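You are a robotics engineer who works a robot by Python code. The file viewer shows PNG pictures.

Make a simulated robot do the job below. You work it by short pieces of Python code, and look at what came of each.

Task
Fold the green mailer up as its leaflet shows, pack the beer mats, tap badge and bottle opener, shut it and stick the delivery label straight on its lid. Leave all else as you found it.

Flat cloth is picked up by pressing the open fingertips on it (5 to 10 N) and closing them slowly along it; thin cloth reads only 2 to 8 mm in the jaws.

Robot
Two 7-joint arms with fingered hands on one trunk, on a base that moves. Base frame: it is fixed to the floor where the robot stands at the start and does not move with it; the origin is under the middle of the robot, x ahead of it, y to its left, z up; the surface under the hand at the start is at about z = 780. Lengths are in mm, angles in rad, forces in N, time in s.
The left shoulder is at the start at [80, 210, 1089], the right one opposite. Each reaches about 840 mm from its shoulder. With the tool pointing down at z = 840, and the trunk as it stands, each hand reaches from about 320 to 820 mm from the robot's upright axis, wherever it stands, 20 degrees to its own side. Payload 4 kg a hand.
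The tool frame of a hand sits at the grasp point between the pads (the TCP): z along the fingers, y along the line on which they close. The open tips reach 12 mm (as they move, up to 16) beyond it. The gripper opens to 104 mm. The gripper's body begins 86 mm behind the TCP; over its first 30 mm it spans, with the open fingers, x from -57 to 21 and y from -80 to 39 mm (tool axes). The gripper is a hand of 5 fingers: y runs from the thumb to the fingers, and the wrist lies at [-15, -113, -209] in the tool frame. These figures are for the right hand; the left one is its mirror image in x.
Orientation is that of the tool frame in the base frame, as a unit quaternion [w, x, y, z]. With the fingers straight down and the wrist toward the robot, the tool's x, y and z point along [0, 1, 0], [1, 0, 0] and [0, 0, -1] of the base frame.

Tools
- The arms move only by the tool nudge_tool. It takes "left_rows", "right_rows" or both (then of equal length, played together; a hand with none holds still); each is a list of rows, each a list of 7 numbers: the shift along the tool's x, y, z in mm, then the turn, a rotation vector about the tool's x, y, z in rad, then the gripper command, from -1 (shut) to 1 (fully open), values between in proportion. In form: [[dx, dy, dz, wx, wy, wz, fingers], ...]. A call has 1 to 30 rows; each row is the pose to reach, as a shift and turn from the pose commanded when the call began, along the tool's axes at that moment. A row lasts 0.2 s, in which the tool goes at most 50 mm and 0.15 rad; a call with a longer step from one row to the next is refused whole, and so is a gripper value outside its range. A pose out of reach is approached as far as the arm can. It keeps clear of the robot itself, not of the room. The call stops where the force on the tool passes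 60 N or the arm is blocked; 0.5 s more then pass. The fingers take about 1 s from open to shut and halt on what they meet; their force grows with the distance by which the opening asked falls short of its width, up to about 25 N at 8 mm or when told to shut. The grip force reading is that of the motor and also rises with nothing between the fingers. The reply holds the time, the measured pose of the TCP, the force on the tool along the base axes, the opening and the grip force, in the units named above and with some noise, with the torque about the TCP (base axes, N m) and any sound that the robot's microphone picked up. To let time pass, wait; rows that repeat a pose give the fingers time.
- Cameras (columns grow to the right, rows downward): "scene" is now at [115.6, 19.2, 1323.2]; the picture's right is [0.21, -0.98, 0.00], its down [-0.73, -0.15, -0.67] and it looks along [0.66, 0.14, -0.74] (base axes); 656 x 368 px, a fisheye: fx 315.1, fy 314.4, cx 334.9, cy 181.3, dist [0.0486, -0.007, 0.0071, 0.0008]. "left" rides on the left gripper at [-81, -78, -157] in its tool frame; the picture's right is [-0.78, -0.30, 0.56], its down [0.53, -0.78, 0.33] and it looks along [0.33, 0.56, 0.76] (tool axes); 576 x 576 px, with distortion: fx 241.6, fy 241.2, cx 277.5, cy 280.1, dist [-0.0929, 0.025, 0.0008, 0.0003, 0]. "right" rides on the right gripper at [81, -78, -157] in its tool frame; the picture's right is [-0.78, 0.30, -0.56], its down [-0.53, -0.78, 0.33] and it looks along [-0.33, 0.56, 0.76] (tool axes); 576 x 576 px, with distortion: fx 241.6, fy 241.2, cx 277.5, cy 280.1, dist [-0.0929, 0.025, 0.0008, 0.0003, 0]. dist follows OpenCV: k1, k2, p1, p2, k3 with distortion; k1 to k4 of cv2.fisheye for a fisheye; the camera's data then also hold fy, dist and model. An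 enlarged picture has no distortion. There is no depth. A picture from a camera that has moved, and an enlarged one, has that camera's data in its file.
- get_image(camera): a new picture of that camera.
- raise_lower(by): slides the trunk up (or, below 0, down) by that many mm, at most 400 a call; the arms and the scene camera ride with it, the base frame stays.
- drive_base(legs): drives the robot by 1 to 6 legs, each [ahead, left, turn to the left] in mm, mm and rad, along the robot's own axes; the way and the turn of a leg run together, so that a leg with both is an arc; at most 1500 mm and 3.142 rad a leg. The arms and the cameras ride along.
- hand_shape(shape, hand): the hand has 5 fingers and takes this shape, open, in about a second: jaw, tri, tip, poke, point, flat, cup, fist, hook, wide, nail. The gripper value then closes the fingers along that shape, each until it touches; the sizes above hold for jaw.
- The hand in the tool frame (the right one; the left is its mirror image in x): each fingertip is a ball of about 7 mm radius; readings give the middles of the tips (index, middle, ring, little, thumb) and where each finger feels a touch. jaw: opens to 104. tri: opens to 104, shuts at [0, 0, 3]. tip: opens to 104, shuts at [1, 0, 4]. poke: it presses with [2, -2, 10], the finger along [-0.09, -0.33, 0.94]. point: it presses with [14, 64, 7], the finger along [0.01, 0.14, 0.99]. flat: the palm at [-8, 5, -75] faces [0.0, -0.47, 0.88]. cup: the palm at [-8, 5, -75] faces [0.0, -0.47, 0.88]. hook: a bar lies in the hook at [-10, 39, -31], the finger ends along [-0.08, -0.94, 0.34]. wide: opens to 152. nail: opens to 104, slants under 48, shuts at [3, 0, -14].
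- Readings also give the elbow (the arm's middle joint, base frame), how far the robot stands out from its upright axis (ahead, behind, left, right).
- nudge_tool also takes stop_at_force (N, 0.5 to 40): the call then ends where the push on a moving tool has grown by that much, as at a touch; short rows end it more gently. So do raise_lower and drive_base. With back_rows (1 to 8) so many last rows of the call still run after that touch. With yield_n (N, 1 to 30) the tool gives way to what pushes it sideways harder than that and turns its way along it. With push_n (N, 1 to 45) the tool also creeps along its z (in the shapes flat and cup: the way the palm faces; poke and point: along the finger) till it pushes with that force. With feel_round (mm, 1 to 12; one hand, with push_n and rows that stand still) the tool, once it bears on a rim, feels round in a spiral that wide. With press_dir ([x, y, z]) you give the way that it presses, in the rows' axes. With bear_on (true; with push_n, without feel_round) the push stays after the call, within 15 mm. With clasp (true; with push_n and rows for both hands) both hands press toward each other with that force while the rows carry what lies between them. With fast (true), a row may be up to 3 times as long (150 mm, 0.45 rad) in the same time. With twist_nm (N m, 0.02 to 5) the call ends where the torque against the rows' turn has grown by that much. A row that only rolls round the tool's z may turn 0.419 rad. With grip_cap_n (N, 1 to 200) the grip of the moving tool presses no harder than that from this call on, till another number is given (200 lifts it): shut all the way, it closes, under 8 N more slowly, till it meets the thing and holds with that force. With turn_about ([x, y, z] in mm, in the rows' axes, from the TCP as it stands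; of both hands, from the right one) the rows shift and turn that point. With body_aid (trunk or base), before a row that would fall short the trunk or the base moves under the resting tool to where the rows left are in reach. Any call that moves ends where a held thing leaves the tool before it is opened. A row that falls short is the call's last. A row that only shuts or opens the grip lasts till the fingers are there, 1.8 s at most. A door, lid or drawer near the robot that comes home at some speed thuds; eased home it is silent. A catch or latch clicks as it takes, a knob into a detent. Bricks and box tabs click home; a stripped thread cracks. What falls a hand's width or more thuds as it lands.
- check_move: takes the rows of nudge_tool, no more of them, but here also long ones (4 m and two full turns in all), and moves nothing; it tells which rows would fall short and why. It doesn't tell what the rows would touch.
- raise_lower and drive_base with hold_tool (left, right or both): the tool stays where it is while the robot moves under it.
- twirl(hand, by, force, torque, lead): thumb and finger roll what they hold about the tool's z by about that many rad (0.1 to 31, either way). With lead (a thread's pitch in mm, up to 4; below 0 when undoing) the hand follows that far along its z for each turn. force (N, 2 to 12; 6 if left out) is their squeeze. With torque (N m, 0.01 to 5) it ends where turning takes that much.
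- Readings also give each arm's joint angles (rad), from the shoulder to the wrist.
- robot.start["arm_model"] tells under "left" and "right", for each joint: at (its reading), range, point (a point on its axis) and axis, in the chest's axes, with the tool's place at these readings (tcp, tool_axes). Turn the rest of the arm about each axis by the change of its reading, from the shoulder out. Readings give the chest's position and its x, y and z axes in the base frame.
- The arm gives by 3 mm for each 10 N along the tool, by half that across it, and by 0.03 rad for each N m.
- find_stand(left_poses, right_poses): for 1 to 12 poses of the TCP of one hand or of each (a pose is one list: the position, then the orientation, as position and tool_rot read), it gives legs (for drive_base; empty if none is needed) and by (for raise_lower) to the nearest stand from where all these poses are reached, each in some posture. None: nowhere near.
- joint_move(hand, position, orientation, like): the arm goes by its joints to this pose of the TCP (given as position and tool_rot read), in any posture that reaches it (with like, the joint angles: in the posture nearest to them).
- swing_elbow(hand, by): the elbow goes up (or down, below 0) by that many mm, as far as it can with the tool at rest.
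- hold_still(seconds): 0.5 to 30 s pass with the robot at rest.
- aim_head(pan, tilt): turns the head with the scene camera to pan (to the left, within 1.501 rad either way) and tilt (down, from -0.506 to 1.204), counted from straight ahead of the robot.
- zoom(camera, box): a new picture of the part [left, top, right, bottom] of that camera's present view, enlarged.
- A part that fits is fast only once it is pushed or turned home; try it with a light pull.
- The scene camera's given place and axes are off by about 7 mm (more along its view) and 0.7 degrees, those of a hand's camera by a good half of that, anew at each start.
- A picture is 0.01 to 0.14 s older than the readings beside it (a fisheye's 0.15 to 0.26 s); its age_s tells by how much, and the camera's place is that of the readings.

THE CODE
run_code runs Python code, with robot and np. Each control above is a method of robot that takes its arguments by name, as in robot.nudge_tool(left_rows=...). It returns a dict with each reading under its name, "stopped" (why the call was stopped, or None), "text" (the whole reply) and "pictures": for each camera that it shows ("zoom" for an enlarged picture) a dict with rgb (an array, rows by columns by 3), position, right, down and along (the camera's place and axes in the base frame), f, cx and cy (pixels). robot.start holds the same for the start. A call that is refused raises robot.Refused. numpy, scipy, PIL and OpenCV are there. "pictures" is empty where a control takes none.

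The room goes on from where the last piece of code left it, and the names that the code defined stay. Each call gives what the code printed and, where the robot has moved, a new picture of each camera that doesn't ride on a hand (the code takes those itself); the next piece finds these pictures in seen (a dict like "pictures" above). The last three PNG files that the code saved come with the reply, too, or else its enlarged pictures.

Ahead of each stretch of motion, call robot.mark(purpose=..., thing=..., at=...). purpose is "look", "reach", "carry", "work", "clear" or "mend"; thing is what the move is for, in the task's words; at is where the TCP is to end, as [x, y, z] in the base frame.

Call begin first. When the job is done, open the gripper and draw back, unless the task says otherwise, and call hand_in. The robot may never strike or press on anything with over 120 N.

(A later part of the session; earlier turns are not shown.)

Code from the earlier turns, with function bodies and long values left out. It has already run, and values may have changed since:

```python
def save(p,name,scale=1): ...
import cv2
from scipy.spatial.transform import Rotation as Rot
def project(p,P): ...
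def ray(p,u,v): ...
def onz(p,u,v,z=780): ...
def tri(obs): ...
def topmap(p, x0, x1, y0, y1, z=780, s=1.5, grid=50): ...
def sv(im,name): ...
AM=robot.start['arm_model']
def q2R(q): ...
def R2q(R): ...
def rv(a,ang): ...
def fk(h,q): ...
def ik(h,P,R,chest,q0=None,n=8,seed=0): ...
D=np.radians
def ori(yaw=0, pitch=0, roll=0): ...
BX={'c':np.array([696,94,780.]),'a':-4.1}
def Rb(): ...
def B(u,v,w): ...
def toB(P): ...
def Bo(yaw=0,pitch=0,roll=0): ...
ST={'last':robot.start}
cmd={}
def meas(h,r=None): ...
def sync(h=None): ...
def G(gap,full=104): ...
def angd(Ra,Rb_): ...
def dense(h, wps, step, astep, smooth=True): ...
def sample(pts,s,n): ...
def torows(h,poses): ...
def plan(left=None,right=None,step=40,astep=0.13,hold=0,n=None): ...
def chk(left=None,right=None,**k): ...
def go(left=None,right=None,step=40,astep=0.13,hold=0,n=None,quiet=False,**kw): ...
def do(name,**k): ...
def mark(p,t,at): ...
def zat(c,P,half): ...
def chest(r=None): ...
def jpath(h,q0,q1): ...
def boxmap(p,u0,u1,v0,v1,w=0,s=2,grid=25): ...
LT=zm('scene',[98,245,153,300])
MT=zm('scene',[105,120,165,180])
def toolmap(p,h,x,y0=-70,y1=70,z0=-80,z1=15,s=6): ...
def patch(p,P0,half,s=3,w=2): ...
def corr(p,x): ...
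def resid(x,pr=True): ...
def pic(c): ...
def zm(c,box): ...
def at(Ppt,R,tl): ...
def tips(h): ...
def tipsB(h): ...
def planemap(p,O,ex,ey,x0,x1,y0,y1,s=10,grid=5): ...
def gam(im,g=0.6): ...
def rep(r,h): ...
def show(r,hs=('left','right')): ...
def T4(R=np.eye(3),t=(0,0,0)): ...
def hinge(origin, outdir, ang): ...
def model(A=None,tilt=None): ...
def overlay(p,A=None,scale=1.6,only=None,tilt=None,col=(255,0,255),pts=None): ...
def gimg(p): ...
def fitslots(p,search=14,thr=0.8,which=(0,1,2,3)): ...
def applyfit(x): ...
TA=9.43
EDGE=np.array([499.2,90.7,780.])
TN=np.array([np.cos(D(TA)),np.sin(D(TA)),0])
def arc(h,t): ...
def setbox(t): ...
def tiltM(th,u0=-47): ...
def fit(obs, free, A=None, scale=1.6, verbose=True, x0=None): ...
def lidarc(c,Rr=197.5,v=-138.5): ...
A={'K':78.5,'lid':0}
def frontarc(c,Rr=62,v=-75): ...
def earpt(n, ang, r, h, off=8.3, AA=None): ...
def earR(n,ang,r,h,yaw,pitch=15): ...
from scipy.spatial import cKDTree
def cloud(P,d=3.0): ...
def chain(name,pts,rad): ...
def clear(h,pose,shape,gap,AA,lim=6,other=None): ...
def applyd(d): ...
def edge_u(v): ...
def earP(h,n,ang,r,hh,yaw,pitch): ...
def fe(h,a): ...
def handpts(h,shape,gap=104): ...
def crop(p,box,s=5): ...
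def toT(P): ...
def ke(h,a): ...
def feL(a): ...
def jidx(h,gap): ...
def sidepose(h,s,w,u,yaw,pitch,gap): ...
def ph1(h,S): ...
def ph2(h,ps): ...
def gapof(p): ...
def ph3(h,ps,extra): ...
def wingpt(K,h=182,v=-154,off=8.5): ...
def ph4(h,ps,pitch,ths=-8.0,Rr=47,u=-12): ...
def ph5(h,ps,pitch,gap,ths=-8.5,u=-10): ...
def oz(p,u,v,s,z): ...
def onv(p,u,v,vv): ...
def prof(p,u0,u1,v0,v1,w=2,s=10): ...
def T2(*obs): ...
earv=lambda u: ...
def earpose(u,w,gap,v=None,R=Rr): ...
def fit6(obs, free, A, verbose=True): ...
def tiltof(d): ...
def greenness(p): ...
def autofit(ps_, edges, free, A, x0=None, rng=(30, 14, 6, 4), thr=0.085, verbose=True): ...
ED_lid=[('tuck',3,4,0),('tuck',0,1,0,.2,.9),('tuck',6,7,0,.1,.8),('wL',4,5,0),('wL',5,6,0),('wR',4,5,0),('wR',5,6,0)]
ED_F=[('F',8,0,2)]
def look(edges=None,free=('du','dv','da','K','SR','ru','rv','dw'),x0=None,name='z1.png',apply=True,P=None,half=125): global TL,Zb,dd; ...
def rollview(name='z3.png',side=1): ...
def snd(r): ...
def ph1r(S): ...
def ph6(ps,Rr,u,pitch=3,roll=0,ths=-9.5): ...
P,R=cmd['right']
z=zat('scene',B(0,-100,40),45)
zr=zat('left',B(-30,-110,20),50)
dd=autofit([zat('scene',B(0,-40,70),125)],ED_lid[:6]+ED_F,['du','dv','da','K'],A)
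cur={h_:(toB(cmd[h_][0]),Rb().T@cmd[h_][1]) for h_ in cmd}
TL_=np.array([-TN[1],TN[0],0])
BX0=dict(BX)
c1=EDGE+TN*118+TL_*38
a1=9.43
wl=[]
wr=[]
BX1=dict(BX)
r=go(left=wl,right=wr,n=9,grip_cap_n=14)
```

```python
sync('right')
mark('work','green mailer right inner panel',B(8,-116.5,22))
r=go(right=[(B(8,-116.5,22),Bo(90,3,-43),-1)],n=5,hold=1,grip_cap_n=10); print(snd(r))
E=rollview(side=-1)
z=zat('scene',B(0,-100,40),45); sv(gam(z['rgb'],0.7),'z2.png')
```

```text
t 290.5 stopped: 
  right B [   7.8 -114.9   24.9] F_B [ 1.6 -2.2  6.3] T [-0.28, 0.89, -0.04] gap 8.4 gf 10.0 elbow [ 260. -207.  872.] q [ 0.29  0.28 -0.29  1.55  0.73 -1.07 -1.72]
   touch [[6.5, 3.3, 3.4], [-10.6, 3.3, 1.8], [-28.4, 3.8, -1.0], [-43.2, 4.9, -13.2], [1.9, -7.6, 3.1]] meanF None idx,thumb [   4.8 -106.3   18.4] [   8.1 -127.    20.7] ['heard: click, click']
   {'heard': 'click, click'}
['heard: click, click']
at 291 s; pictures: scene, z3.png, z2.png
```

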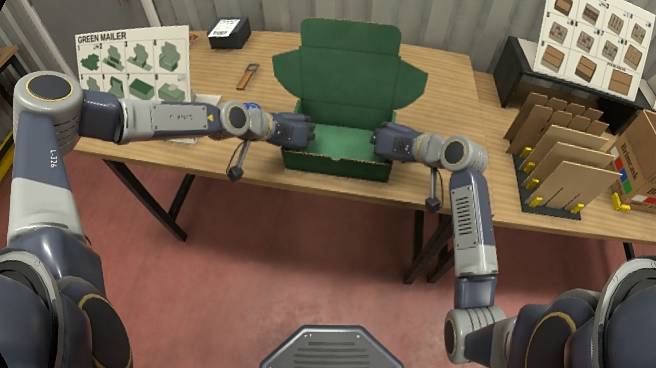

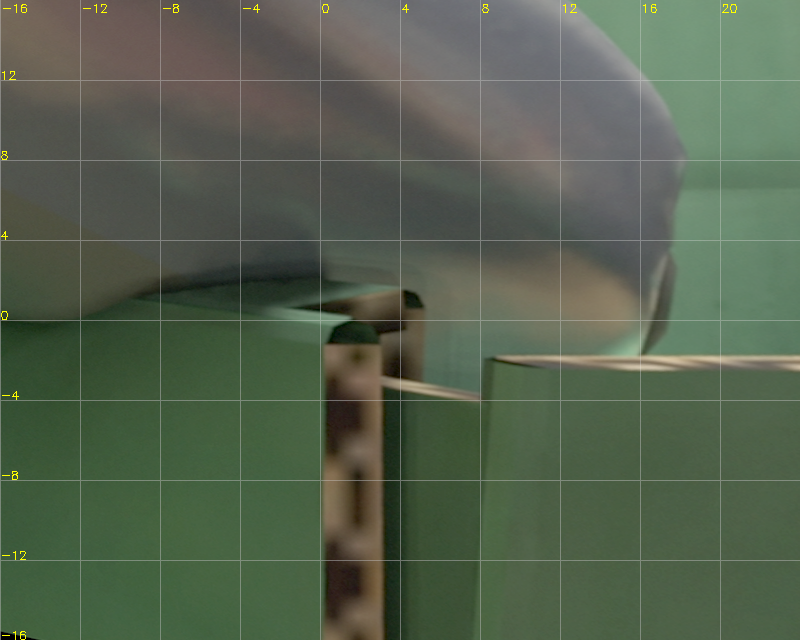

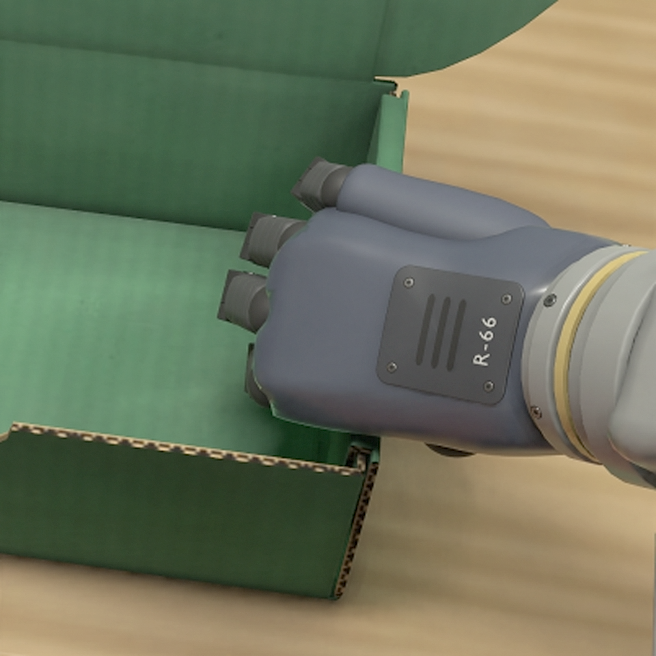

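```python
sync('right'); P,R=cmd['right']; pdir=(R.T@np.array([0,0,-1.])).tolist()
r=go(right=[(P,R,-1)],n=5,push_n=28,press_dir=pdir); print(snd(r))
A.update(SR=89,s1R=90,s2R=91)
E=rollview(side=-1)
ps=pic('scene'); save(ps,'s.png',1.6)
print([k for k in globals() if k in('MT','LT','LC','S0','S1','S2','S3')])
save(MT,'z1.png',1.2)
```

```text
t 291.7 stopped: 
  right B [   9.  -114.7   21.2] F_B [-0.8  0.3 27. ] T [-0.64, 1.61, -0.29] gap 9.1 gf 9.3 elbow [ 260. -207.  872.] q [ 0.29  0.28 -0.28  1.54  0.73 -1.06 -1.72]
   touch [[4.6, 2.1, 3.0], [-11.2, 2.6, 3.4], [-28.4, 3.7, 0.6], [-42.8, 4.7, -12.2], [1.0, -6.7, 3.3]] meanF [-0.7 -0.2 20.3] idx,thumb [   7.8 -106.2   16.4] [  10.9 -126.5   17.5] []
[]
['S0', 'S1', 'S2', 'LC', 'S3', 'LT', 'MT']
at 292 s; pictures: scene, z3.png, s.png, z1.png
```

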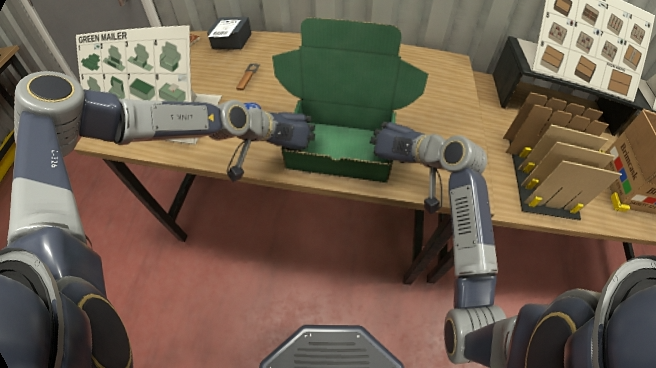

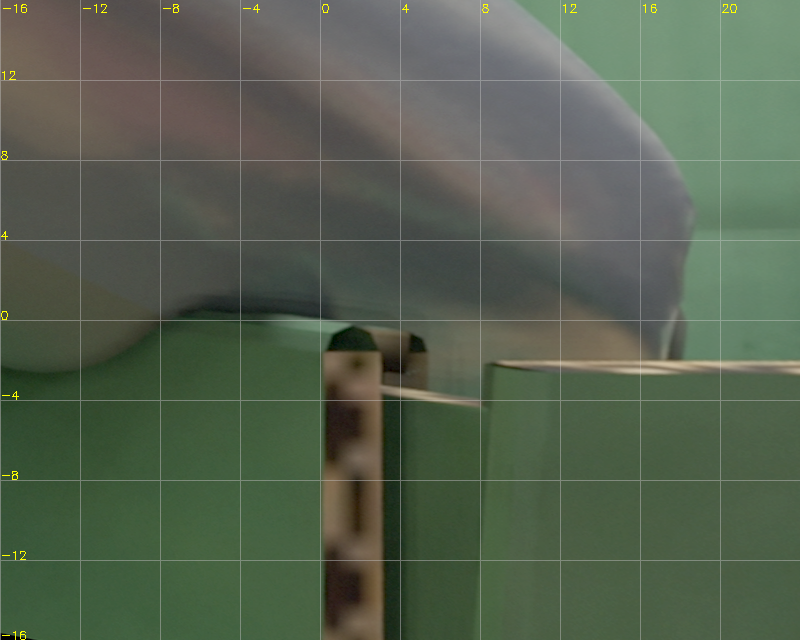

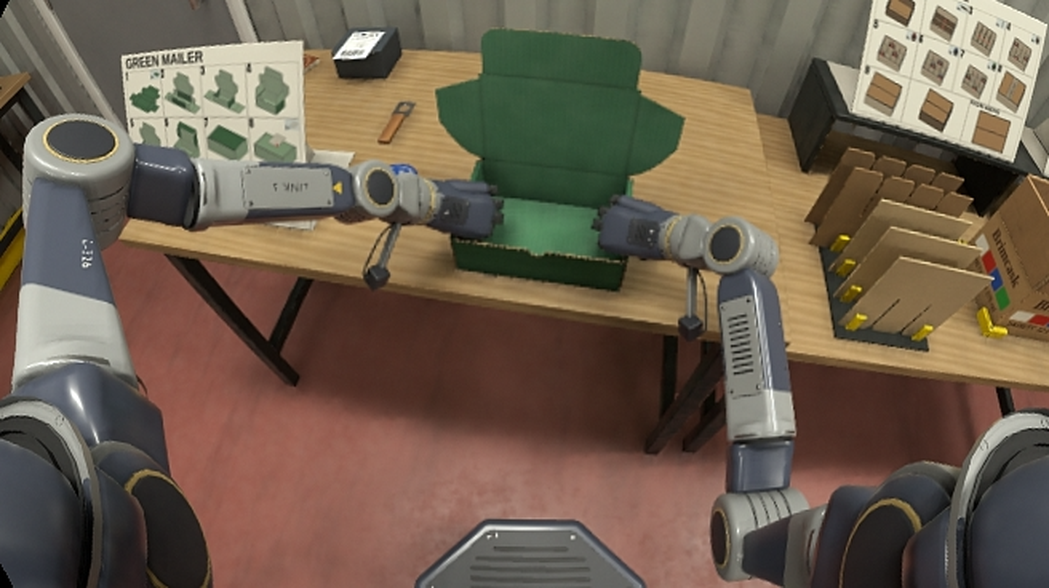

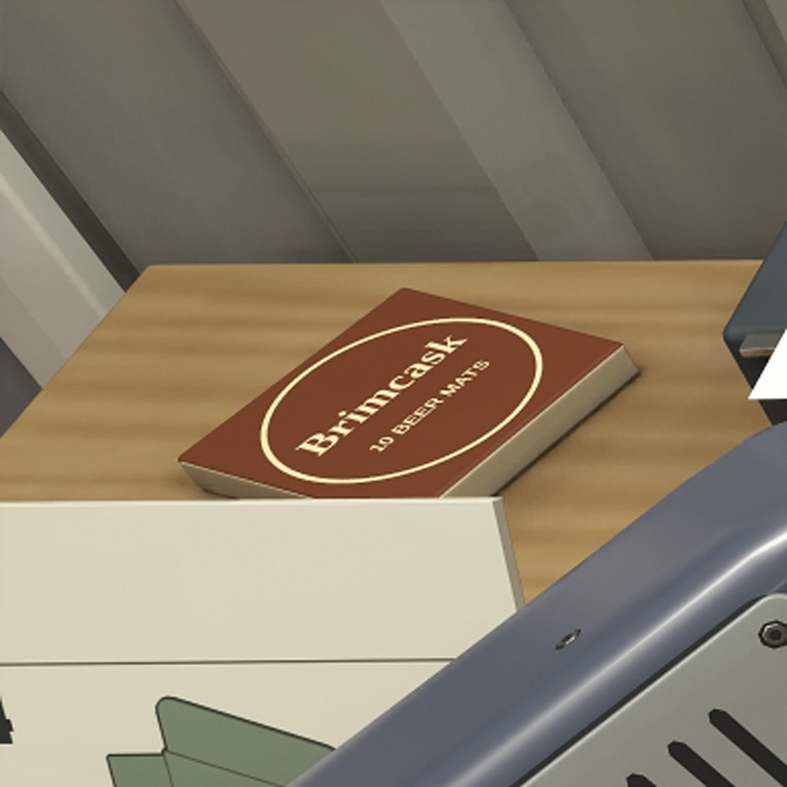

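```python
def oZ(p,u,v,s,z): return onz(p,(u+.5)/s-.5,(v+.5)/s-.5,z)
print(MT['position'],MT['f'])
b=oZ(MT,639,371,1.2,780)
for hgt in (14,16,18,20,22):
    t=oZ(MT,624,344,1.2,780+hgt); print(hgt,t-b)
hM=18
C=[oZ(MT,u,v,1.2,780+hM) for u,v in[(178,461),(403,289),(624,344)]]
print(C,[toT(c) for c in C],np.linalg.norm(C[0]-C[1]),np.linalg.norm(C[2]-C[1]),np.degrees(np.arctan2(*(C[1]-C[0])[[1,0]])),np.degrees(np.arctan2(*(C[2]-C[1])[[1,0]])))
print('centre',(C[0]+C[2])/2,toT((C[0]+C[2])/2),'table corner',toT(oZ(MT,148,266,1.2,780)),toT(oZ(MT,0,437,1.2,780)),toT(oZ(MT,757,260,1.2,780)))
ZO=zat('scene',np.array([800,520,785]),28); save(ZO,'z1.png',1.3)
ZD=zat('scene',np.array([970,690,830]),28); save(ZD,'z2.png',1.3)
ZBg=zat('scene',np.array([650,437,785]),28); 
save(LT,'z3.png',1.2)
print(toT(np.array([50.7,-31.6,0])))
```

```text
[ 325.5  133.  1403.1] 2287.1
14 [-1.9 -2.8 14. ]
16 [-4.  -5.1 16. ]
18 [-6.1 -7.4 18. ]
20 [-8.2 -9.7 20. ]
22 [-10.3 -12.   22. ]
[array([882.2, 940.6, 798. ]), array([973.6, 923. , 798. ]), array([956.8, 830.4, 798. ])] [array([517.1, 775.7,  18. ]), array([604.3, 743.3,  18. ]), array([572.6, 654.7,  18. ])] 93.09699480292625 94.11705381150668 -10.951860826689577 -100.28411746792544
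centre [919.5 885.5 798. ] [544.8 715.2  18. ] table corner [642.8 861.2   0. ] [551.1 863.    0. ] [640.6 643.2   0. ]
[-462.5  -47.2 -780. ]
at 292 s; pictures: z1.png, z2.png, z3.png
```

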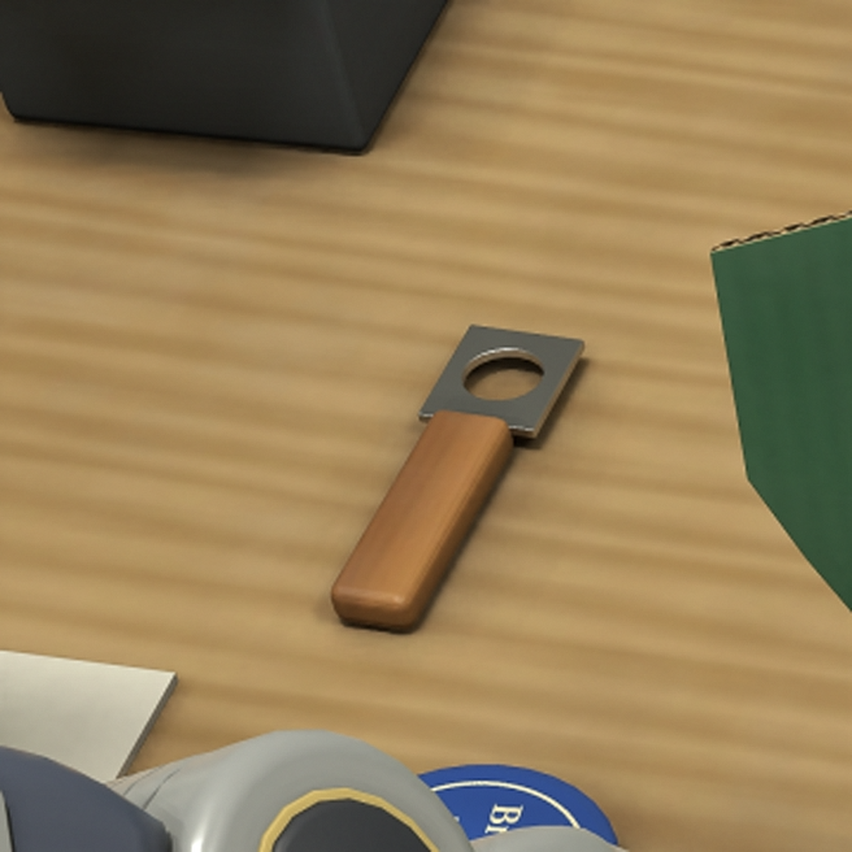

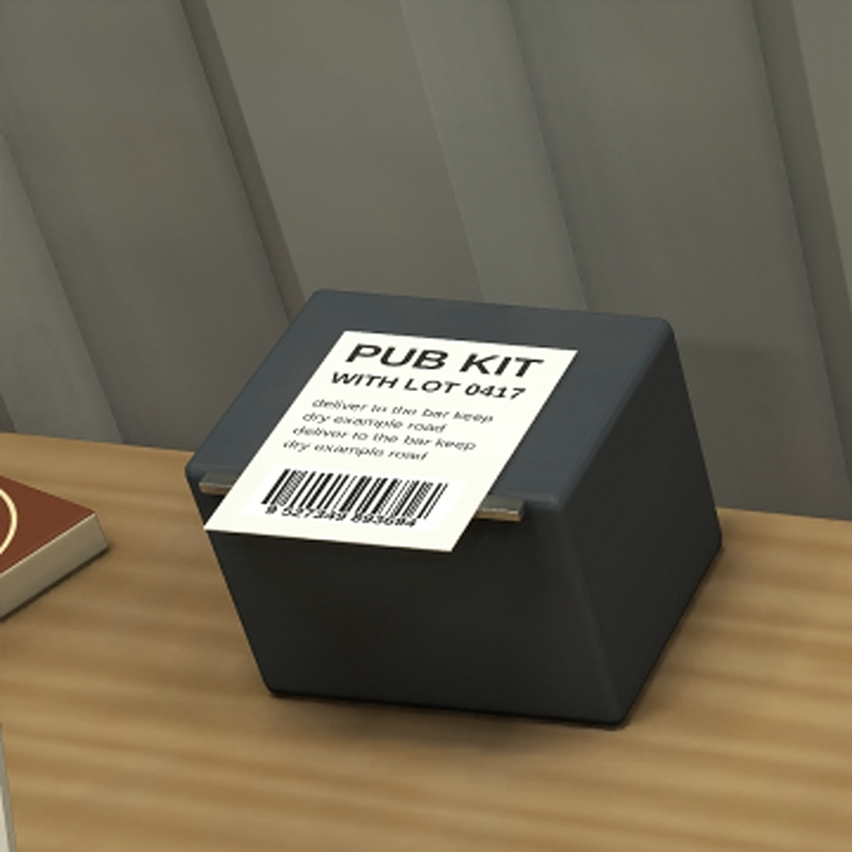

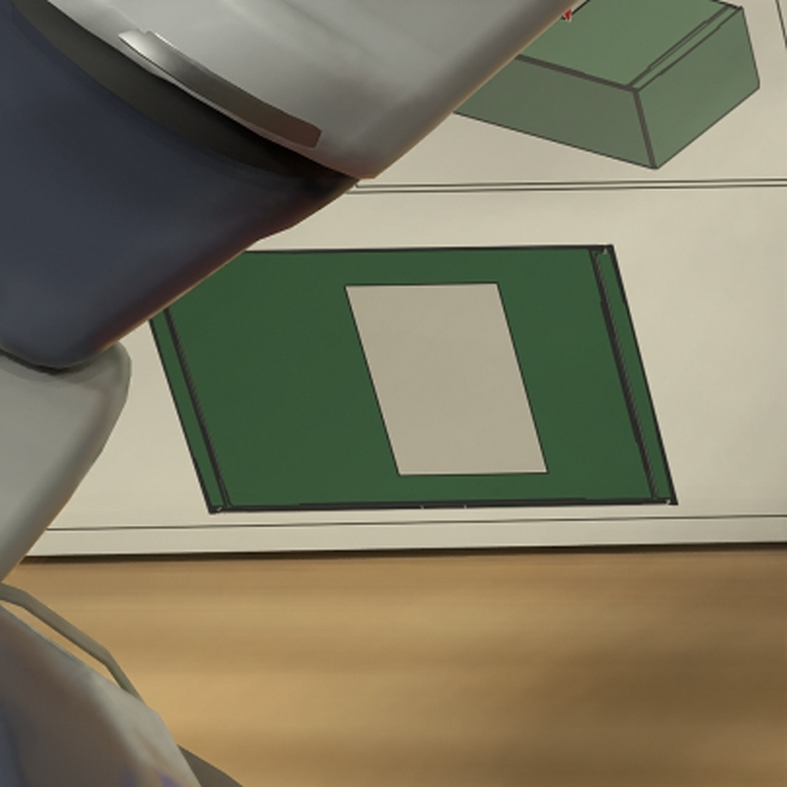

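```python
ZF=zat('scene',np.array([600,700,950]),75); save(ZF,'z1.png',1.4)
for h_ in('left',):
    p,r_,pts=fk(h_,AM[h_]['at']); print(np.round(pts).tolist(),np.round(p)); print(AM[h_]['range']); print(np.round(AM[h_]['axis'],2).tolist())
    print([round(float(np.linalg.norm(pts[i+1]-pts[i]))) for i in range(6)])
print(chest())
print(toT(oZ(ps,121,53,1.6,1045)),toT(oZ(ps,303,41,1.6,1045)))
print(ST['last']['stands out'],ST['last']['trunk travel left (down, up)'])
Rm=ori(-11,0)
r=robot.find_stand(left_poses=[[925,892,795]+list(Rot.from_matrix(Rm).as_quat()[[3,0,1,2]])]); print(r['text'])
```

```text
[[77.0, 208.0, 70.0], [78.0, 208.0, 0.0], [77.0, 291.0, -35.0], [62.0, 477.0, -134.0], [104.0, 437.0, -54.0], [204.0, 391.0, 117.0], [246.0, 391.0, 62.0]] [318. 376. -92.]
[[-1.8675, 1.8675], [-1.15192, 2.16421], [-2.56563, 2.56563], [0.03491, 2.56563], [-2.86234, 2.86234], [-2.00713, 2.00713], [-3.00197, 3.00197]]
[[-0.0, -0.0, 1.0], [-1.0, -0.01, -0.0], [0.01, -0.92, 0.4], [0.82, -0.22, -0.54], [-0.49, 0.22, -0.84], [-0.19, -0.97, -0.15], [-0.6, -0.0, 0.8]]
[70, 90, 211, 98, 204, 70]
(array([  48.3,  -30.9, 1163.1]), array([[ 0.9, -0.3, -0. ],
       [ 0.3,  0.9,  0. ],
       [ 0. , -0. ,  1. ]]))
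[225.9 841.9 265. ] [217.2 414.2 265. ]
[641.0, 270.0, 445.0, 289.0] [-538.0, 302.0]
legs: [[525.0, 300.0, 0.0]]
by: 0.0
at 292 s; pictures: scene, z1.png
```

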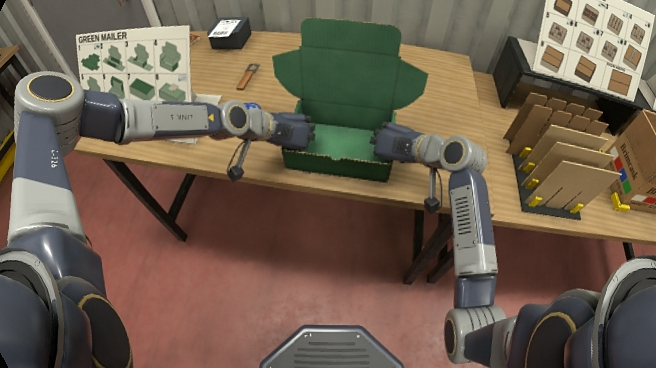

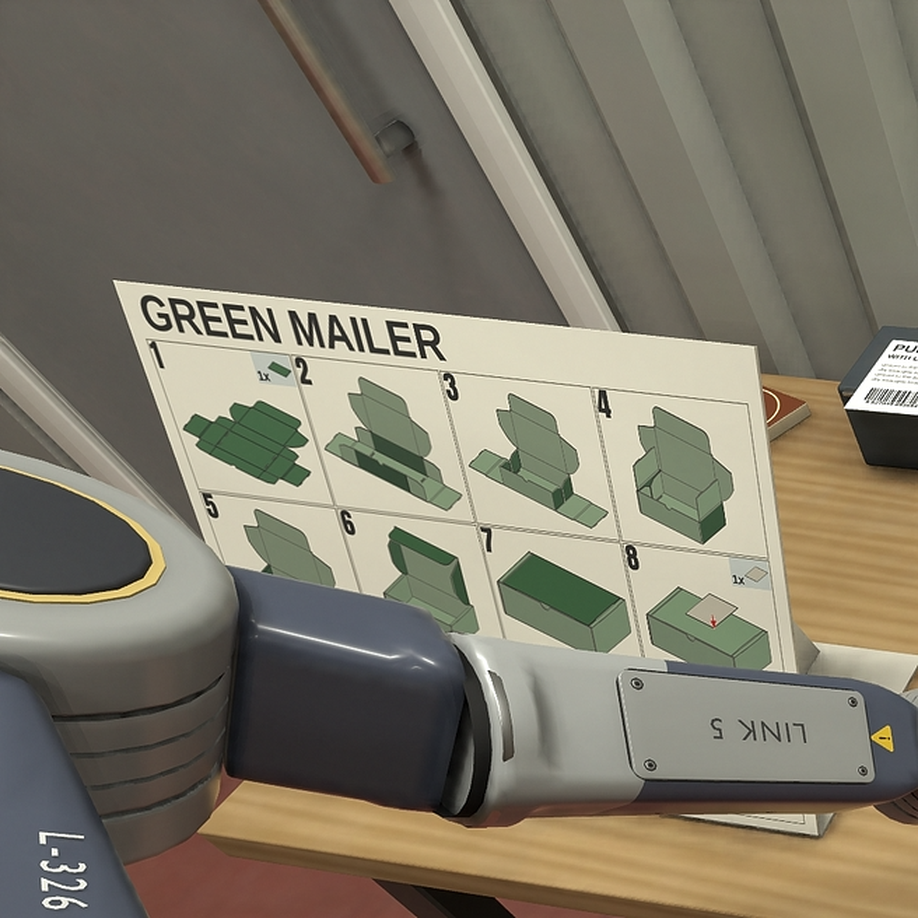

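```python
sync()
cur={h_:(toB(cmd[h_][0]),Rb().T@cmd[h_][1]) for h_ in cmd}; BX0=dict(BX)
c1=EDGE+TN*175+TL_*10
wl=[];wr=[]
for t in (0.0,1.0):
    BX['c']=BX0['c']+(c1-BX0['c'])*t
    wl.append((B(*(cur['left'][0]+[-0.5,0,4.5])),Rb()@cur['left'][1],-1))
    wr.append((B(*(cur['right'][0]+[0,-1.0,6.0])),Bo(90,3,-38+6*t),-1))
rr=chk(left=wl,right=wr)
BX1=dict(BX); BX.update(BX0)
if 'every row' in rr['text']:
    mark('carry','green mailer',wr[-1][0])
    r=go(left=wl,right=wr,n=6,grip_cap_n=12); BX.update(BX1)
    look(edges=ED_lid[:6]+ED_F,free=('du','dv','da','K'),P=B(0,0,90))
    print(toB(meas('left')[0]),toB(meas('right')[0]),toT(BX['c']),BX['a'])
```

```text
every row is in reach
left fingertips at the last pose, as now bent (base frame): [[660.0, 234.0, 790.0], [672.0, 234.0, 802.0], [681.0, 233.0, 815.0], [685.0, 229.0, 833.0], [658.0, 252.0, 796.0]]
right fingertips at the last pose, as now bent (base frame): [[694.0, 27.0, 791.0], [707.0, 30.0, 800.0], [720.0, 33.0, 812.0], [725.0, 33.0, 830.0], [702.0, 8.0, 793.0]]
!! off right [-0.1  0.9 -7.6] 0.038
t 293.4 stopped: 
  left B [67.2 92.2 19.1] F_B [0.8 2.9 1.6] T [-0.02, 0.17, 0.13] gap 11.8 gf 12.0 elbow [ 284.  394. 1148.] q [ 0.34  1.49 -2.19  1.04 -0.68  0.25  1.2 ]
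   touch [[-6.7, 9.6, 5.3], [9.7, 6.8, 4.3], None, None, [-0.4, -1.0, 1.0]] meanF None idx,thumb [66.2 80.4 10.6] [66.6 99.6 17.7] []
  right B [  67.3 -140.3   19.6] F_B [-1.7 -1.6  5.3] T [-0.08, -0.08, 0.08] gap 9.3 gf 11.4 elbow [ 340. -203.  899.] q [ 0.3   0.56 -0.26  1.22  0.84 -1.2  -1.75]
   touch [[5.7, 4.2, 2.8], [-11.2, 4.5, 3.2], [-28.0, 4.5, -1.0], [-42.7, 5.6, -12.4], [-0.4, -6.1, 2.2]] meanF None idx,thumb [  63.7 -130.3   14.4] [  69.1 -151.1   18.4] []
{'du': 2.0, 'dv': 2.7, 'da': 0.6, 'K': 87.0} n [52] of 52 med 0.2
[  8.1 114.8  19.1] [   5.8 -117.6   19.6] [177.   12.7   0. ] 10.629999999999999
at 293 s; pictures: scene, z1.png
```

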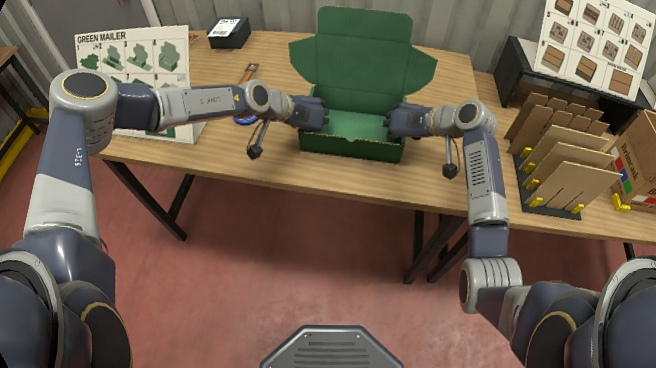

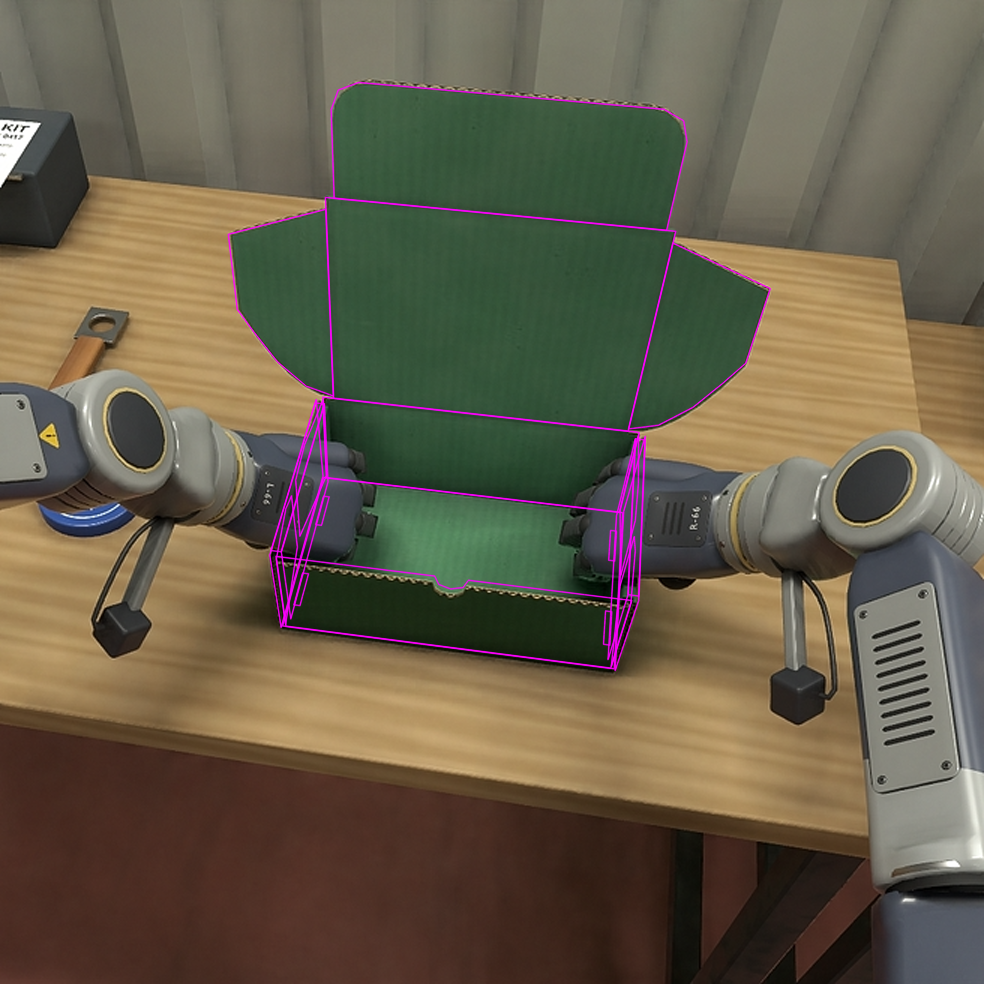

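```python
PL,RL=cmd['left']; PR,RR=cmd['right']
bl=toB(meas('left')[0]); br=toB(meas('right')[0])
offL=PL-meas('left')[0]; offR=PR-meas('right')[0]; print(offL,offR)
mark('clear','green mailer',B(-20,125,125))
wl=[(PL+[0,0,2],RL,G(34)),(PL+Rb()@np.array([0,2,30]),Bo(-90,-4,40),G(44)),(PL+Rb()@np.array([-8,4,92]),Bo(-84,2,30),G(50))]
wr=[(PR+[0,0,2],RR,G(34)),(PR+Rb()@np.array([0,0,30]),RR,G(44)),(PR+Rb()@np.array([-8,-4,92]),Bo(84,4,-26),G(50))]
r=go(left=wl[:1],right=wr[:1],n=2,quiet=True,grip_cap_n=200)
r=go(left=wl[1:],right=wr[1:],n=4); sync()
look(edges=ED_lid[:7]+ED_F,free=('du','dv','da','K'),P=B(0,0,90))
z=zat('scene',B(0,0,30),60); sv(cv2.resize(gam(z['rgb'],0.65),None,fx=1.5,fy=1.5),'z2.png')
zr=zat('right',B(0,112,30),50); sv(gam(zr['rgb'],0.6),'z3.png')
```

```text
[ 0.7 -0.2  5.1] [ 0.1 -0.9  7.6]
!! off right [ -2.    1.4 -10.7] 0.038
!! off left [-1.1 -3.1 -6. ] 0.01
!! off right [-4.3  1.  -8.9] 0.031
t 297.1 stopped: 
  left B [ -0.9 115.7 110.2] F_B [ 0.1 -0.6 -0.9] T [-0.01, 0.0, 0.01] gap 49.3 gf 0.1 elbow [ 260.  415. 1194.] q [ 0.44  1.65 -2.06  1.07 -0.51  0.54  1.39]
   touch None meanF None idx,thumb [ -1.   83.4 105. ] [ -3.  148.4 106.8] []
  right B [  -6.3 -120.8  110.3] F_B [-0.2 -0.2 -0.6] T [0.0, 0.04, -0.02] gap 48.1 gf 0.1 elbow [ 368. -204.  919.] q [ 0.3   0.68 -0.24  1.39  0.78 -1.44 -1.4 ]
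   touch None meanF None idx,thumb [ -7.  -89.3 106.5] [  -7.4 -153.7  105.6] []
{'du': 0.8, 'dv': -0.8, 'da': 0.1, 'K': 86.9} n [55] of 57 med 0.14
at 297 s; pictures: scene, z1.png, z2.png, z3.png
```

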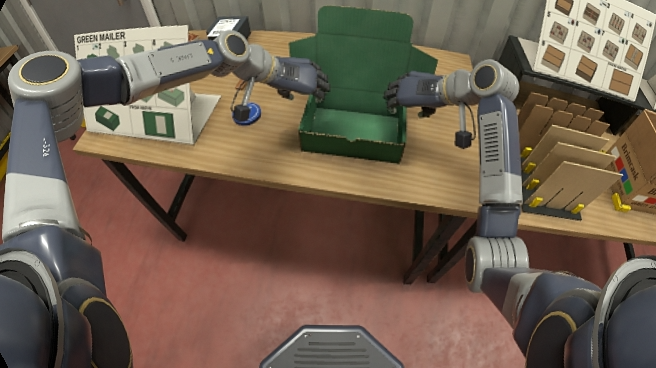

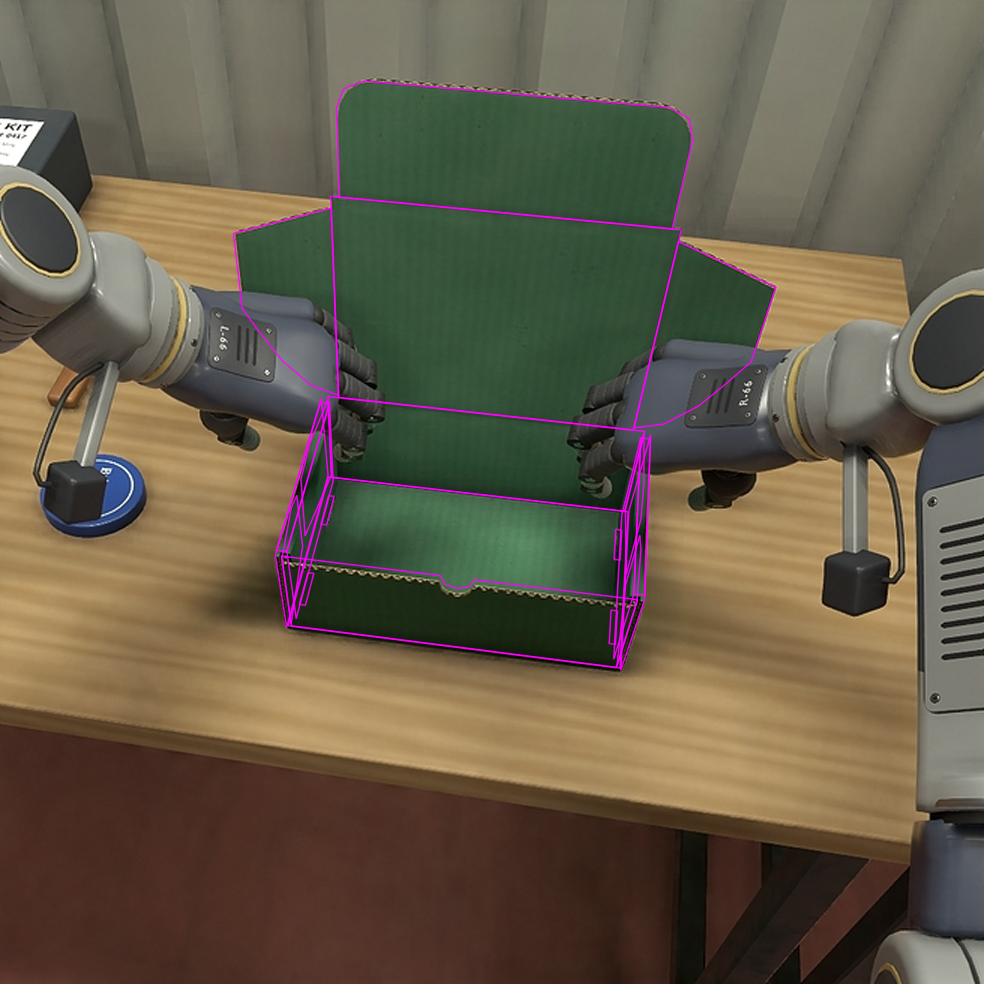

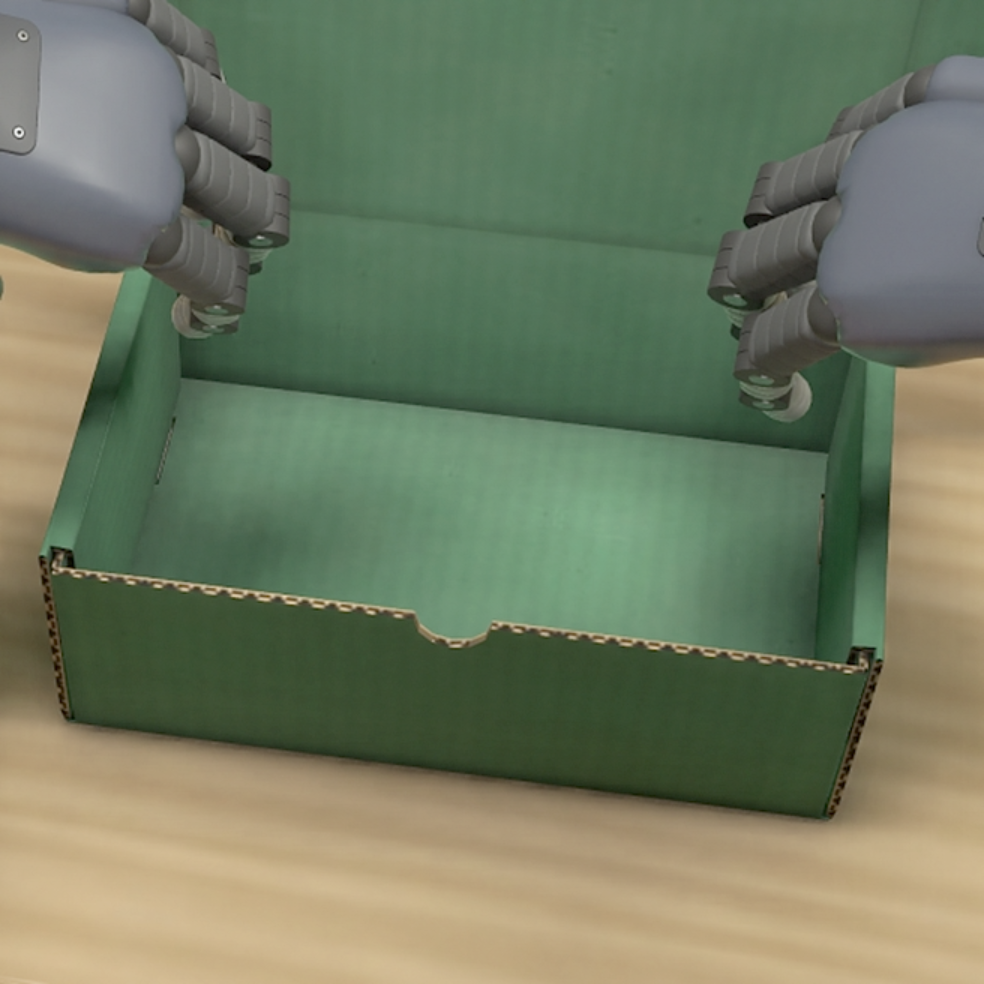

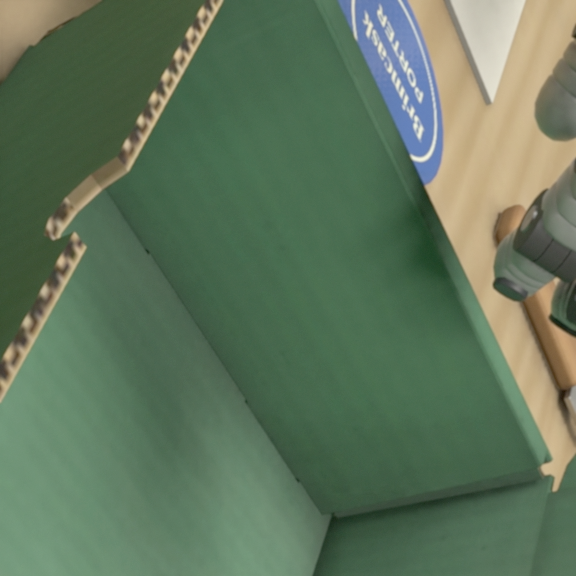

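```python
def T_(d,l,z=0): return EDGE+TN*d+TL_*l+np.array([0,0,z])
def To(yaw=0,pitch=0,roll=0): return ori(yaw+TA,pitch,roll)
LEAF=np.array([T_(77+145*t,l,265*t) for t in np.linspace(0,1,28) for l in np.linspace(420-6*t,845,44)]+[T_(222+40*(1-t),l,265*t) for t in np.linspace(0,1,28) for l in np.linspace(430,835,20)])
LT_=cKDTree(LEAF)
def stand(d,l,hd,z): return T_(d,l,0)*[1,1,0]+[0,0,z], rv([0,0,1],D(hd+TA))
def wrist(h,P,R): return P+R@np.array([15 if h=='left' else -15,-113,-209])
def armclear(h,S,E,W,P,R,tree=None):
    tree=tree or LT_
    ua=np.linspace(S,E,15); fa=np.linspace(E,W,15); nm,C,rad=handpts(h,'jaw',104)
    return [round(float(x)) for x in (tree.query(ua)[0].min()-55,tree.query(fa)[0].min()-50,(tree.query(C@R.T+P)[0]-rad).min())]
def swivels(h,P,R,ch,n=14):
    out=[]
    for e,mg,q,E in ik(h,P,R,ch,n=n):
        if e<3:
            S=ch[1]@fk(h,q)[2][1]+ch[0]; out.append((np.round(toT(E)).tolist(),round(mg,2),np.round(q,1).tolist(),armclear(h,S,E,wrist(h,P,R),P,R)))
    u={tuple(np.round(np.array(o[0])/15)):o for o in out}; return list(u.values())
S=chest()[1]@fk('left',ST['last']['left_joint angles'])[2][1]+chest()[0]; E=np.array(ST['last']['left_elbow']); W=wrist('left',*meas('left'))
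print(np.linalg.norm(E-S),np.linalg.norm(W-E),toT(S),toT(E),toT(W))
Pm=T_(551,721,11); Rm=To(-20.4,0,0)
for st in [(-230,560,-45,1293),(-230,560,-45,1163),(-250,520,-40,1263),(-220,480,-30,1293)]:
    ch=stand(*st); Sx=ch[1]@np.array([77,208,0])+ch[0]; W=wrist('left',Pm,Rm); Lr=np.linalg.norm(W-Sx)
    print(st,'S',np.round(toT(Sx)),'dist',round(Lr))
    ax=(W-Sx)/Lr; up=np.array([0,0,1.])-ax*ax[2]; up/=np.linalg.norm(up); side=np.cross(up,ax); rr_=np.sqrt(max(300**2-(Lr/2)**2,0))
    print('  swivel',[(a,armclear('left',Sx,(Sx+W)/2+rr_*(up*np.cos(D(a))+side*np.sin(D(a))),W,Pm,Rm)[:2]) for a in (0,45,70,90,120,180)])
    for o in swivels('left',Pm,Rm,ch,8): print('   ',o)
```

```text
300.05529263456316 305.12859067051494 [-416.9  173.5  382.9] [-183.3  359.3  413.6] [ 69.  234.5 295.8]
(-230, 560, -45, 1293) S [-28. 653. 513.] dist 574
  swivel [(0, [124, 91]), (45, [99, 68]), (70, [73, 44]), (90, [52, 23]), (120, [27, -8]), (180, [5, -36])]
    ([191.0, 649.0, 307.0], np.float64(0.44), [0.8, 0.9, 0.8, 0.5, -0.0, -0.8, -1.1], [-3, -20, 171])
    ([165.0, 773.0, 316.0], np.float64(0.44), [1.3, 0.9, -1.0, 0.5, -2.0, 0.6, 2.5], [22, -19, 171])
    ([181.0, 797.0, 352.0], np.float64(0.04), [-1.8, -1.0, 1.6, 0.5, -1.5, 0.5, 2.5], [42, 11, 171])
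    ([244.0, 631.0, 386.0], np.float64(0.44), [0.8, 1.1, 1.9, 0.5, 2.3, 0.7, 1.7], [68, 58, 171])
    ([192.0, 647.0, 308.0], np.float64(0.44), [0.8, 0.9, 0.8, 0.5, -0.0, -0.8, -1.1], [-2, -18, 171])
(-230, 560, -45, 1163) S [-28. 653. 383.] dist 520
  swivel [(0, [113, 93]), (45, [82, 55]), (70, [36, 13]), (90, [7, -27]), (120, [-14, -46]), (180, [-50, -45])]
    ([191.0, 628.0, 178.0], np.float64(0.78), [0.7, 0.9, 0.7, 0.9, -0.0, -1.2, -0.9], [-46, -41, 171])
    ([153.0, 769.0, 173.0], np.float64(0.32), [1.3, 0.8, -0.6, 0.9, -2.4, 1.1, 2.7], [-38, -46, 171])
    ([153.0, 826.0, 217.0], np.float64(0.14), [-1.7, -1.0, 2.0, 0.9, -2.1, 0.9, 2.8], [-18, -46, 171])
    ([257.0, 572.0, 331.0], np.float64(0.63), [0.6, 1.4, 1.9, 0.9, 2.2, 1.0, 1.7], [16, 25, 171])
    ([194.0, 621.0, 183.0], np.float64(0.78), [0.7, 0.9, 0.8, 0.9, -0.1, -1.2, -0.9], [-49, -46, 171])
    ([197.0, 614.0, 188.0], np.float64(0.78), [0.7, 0.9, 0.8, 0.9, -0.1, -1.2, -1.0], [-48, -43, 171])
    ([203.0, 605.0, 196.0], np.float64(0.79), [0.6, 0.9, 0.9, 0.9, -0.2, -1.2, -1.0], [-49, -40, 171])
(-250, 520, -40, 1263) S [-57. 630. 483.] dist 590
  swivel [(0, [81, 56]), (45, [68, 40]), (70, [53, 25]), (90, [41, 11]), (120, [25, -10]), (180, [7, -28])]
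    ([188.0, 658.0, 310.0], np.float64(0.24), [0.9, 1.0, 0.8, 0.3, -0.1, -0.8, -1.1], [2, -17, 171])
    ([168.0, 748.0, 322.0], np.float64(0.24), [1.1, 1.0, -1.1, 0.3, -1.7, 0.7, 2.3], [24, -14, 171])
    ([219.0, 646.0, 364.0], np.float64(0.24), [0.8, 1.1, 1.9, 0.3, 2.1, 0.7, 1.9], [44, 32, 171])
(-220, 480, -30, 1293) S [-49. 622. 513.] dist 599
  swivel [(0, [62, 40]), (45, [59, 35]), (70, [54, 30]), (90, [50, 26]), (120, [44, 19]), (180, [36, 14])]
    ([192.0, 678.0, 343.0], np.float64(0.05), [0.8, 1.0, 0.6, 0.1, 0.1, -0.7, -1.1], [28, 8, 171])
    ([186.0, 725.0, 356.0], np.float64(0.05), [0.9, 1.0, -1.2, 0.1, -1.3, 0.6, 2.1], [43, 15, 171])
    ([213.0, 669.0, 373.0], np.float64(0.05), [0.8, 1.1, 1.8, 0.1, 2.1, 0.6, 2.0], [54, 36, 171])
at 297 s; pictures: none, as the robot has not moved
```

```python
import types
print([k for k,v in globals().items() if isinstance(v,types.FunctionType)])
def RBt():
    x,y,hd=ST['last']['robot x, y, heading']; return np.array([x,y,0.]),hd
def Rp(a,l,z): c,hd=RBt(); return c+rv([0,0,1],hd)@np.array([a,l,z])
def Ro(yaw=0,pitch=0,roll=0): return ori(yaw+np.degrees(RBt()[1]),pitch,roll)
def legto(d,l,hd):
    c,h0=RBt(); th=D(hd+TA)-h0; dl=(rv([0,0,1],-h0)@(T_(d,l)-c))[:2]
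    V=np.eye(2) if abs(th)<1e-6 else np.array([[np.sin(th),-(1-np.cos(th))],[1-np.cos(th),np.sin(th)]])/th
    v=np.linalg.solve(V,dl); return [float(v[0]),float(v[1]),float(th)]
print(legto(-215,560,-45))
wl=[(Rp(580,130,960),Ro(-65,0,14),G(80)),(Rp(440,330,1000),Ro(-5,0,0),1.0)]
wr=[(Rp(560,-190,940),Ro(55,4,-12),G(60)),(Rp(400,-270,930),Ro(25,10,0),G(60))]
chk(left=wl,right=wr);
```

```text
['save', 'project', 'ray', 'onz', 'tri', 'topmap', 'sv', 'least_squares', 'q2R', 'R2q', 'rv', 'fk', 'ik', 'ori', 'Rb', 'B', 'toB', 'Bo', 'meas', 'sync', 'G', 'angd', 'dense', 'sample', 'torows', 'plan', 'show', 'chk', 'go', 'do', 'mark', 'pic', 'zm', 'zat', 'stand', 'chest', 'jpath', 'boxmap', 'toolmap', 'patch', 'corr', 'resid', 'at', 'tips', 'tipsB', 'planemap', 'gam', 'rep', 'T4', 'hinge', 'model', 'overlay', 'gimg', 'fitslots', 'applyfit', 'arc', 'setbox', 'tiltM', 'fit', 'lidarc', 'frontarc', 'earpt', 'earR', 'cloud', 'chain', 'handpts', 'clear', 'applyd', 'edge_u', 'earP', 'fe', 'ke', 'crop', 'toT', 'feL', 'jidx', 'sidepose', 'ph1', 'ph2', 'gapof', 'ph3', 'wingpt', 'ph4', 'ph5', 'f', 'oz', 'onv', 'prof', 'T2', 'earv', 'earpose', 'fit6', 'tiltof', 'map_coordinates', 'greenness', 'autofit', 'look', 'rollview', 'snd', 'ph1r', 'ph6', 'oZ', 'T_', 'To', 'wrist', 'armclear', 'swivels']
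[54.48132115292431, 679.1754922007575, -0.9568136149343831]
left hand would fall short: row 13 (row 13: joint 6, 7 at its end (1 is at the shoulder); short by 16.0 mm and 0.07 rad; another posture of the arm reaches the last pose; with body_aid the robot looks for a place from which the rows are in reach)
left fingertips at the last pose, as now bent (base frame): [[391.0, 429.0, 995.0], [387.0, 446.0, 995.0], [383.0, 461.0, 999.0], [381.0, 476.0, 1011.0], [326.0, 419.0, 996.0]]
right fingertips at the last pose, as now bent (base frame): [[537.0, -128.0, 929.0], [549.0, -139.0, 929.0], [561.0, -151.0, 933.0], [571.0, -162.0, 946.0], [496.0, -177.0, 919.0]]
at 297 s; pictures: scene
```

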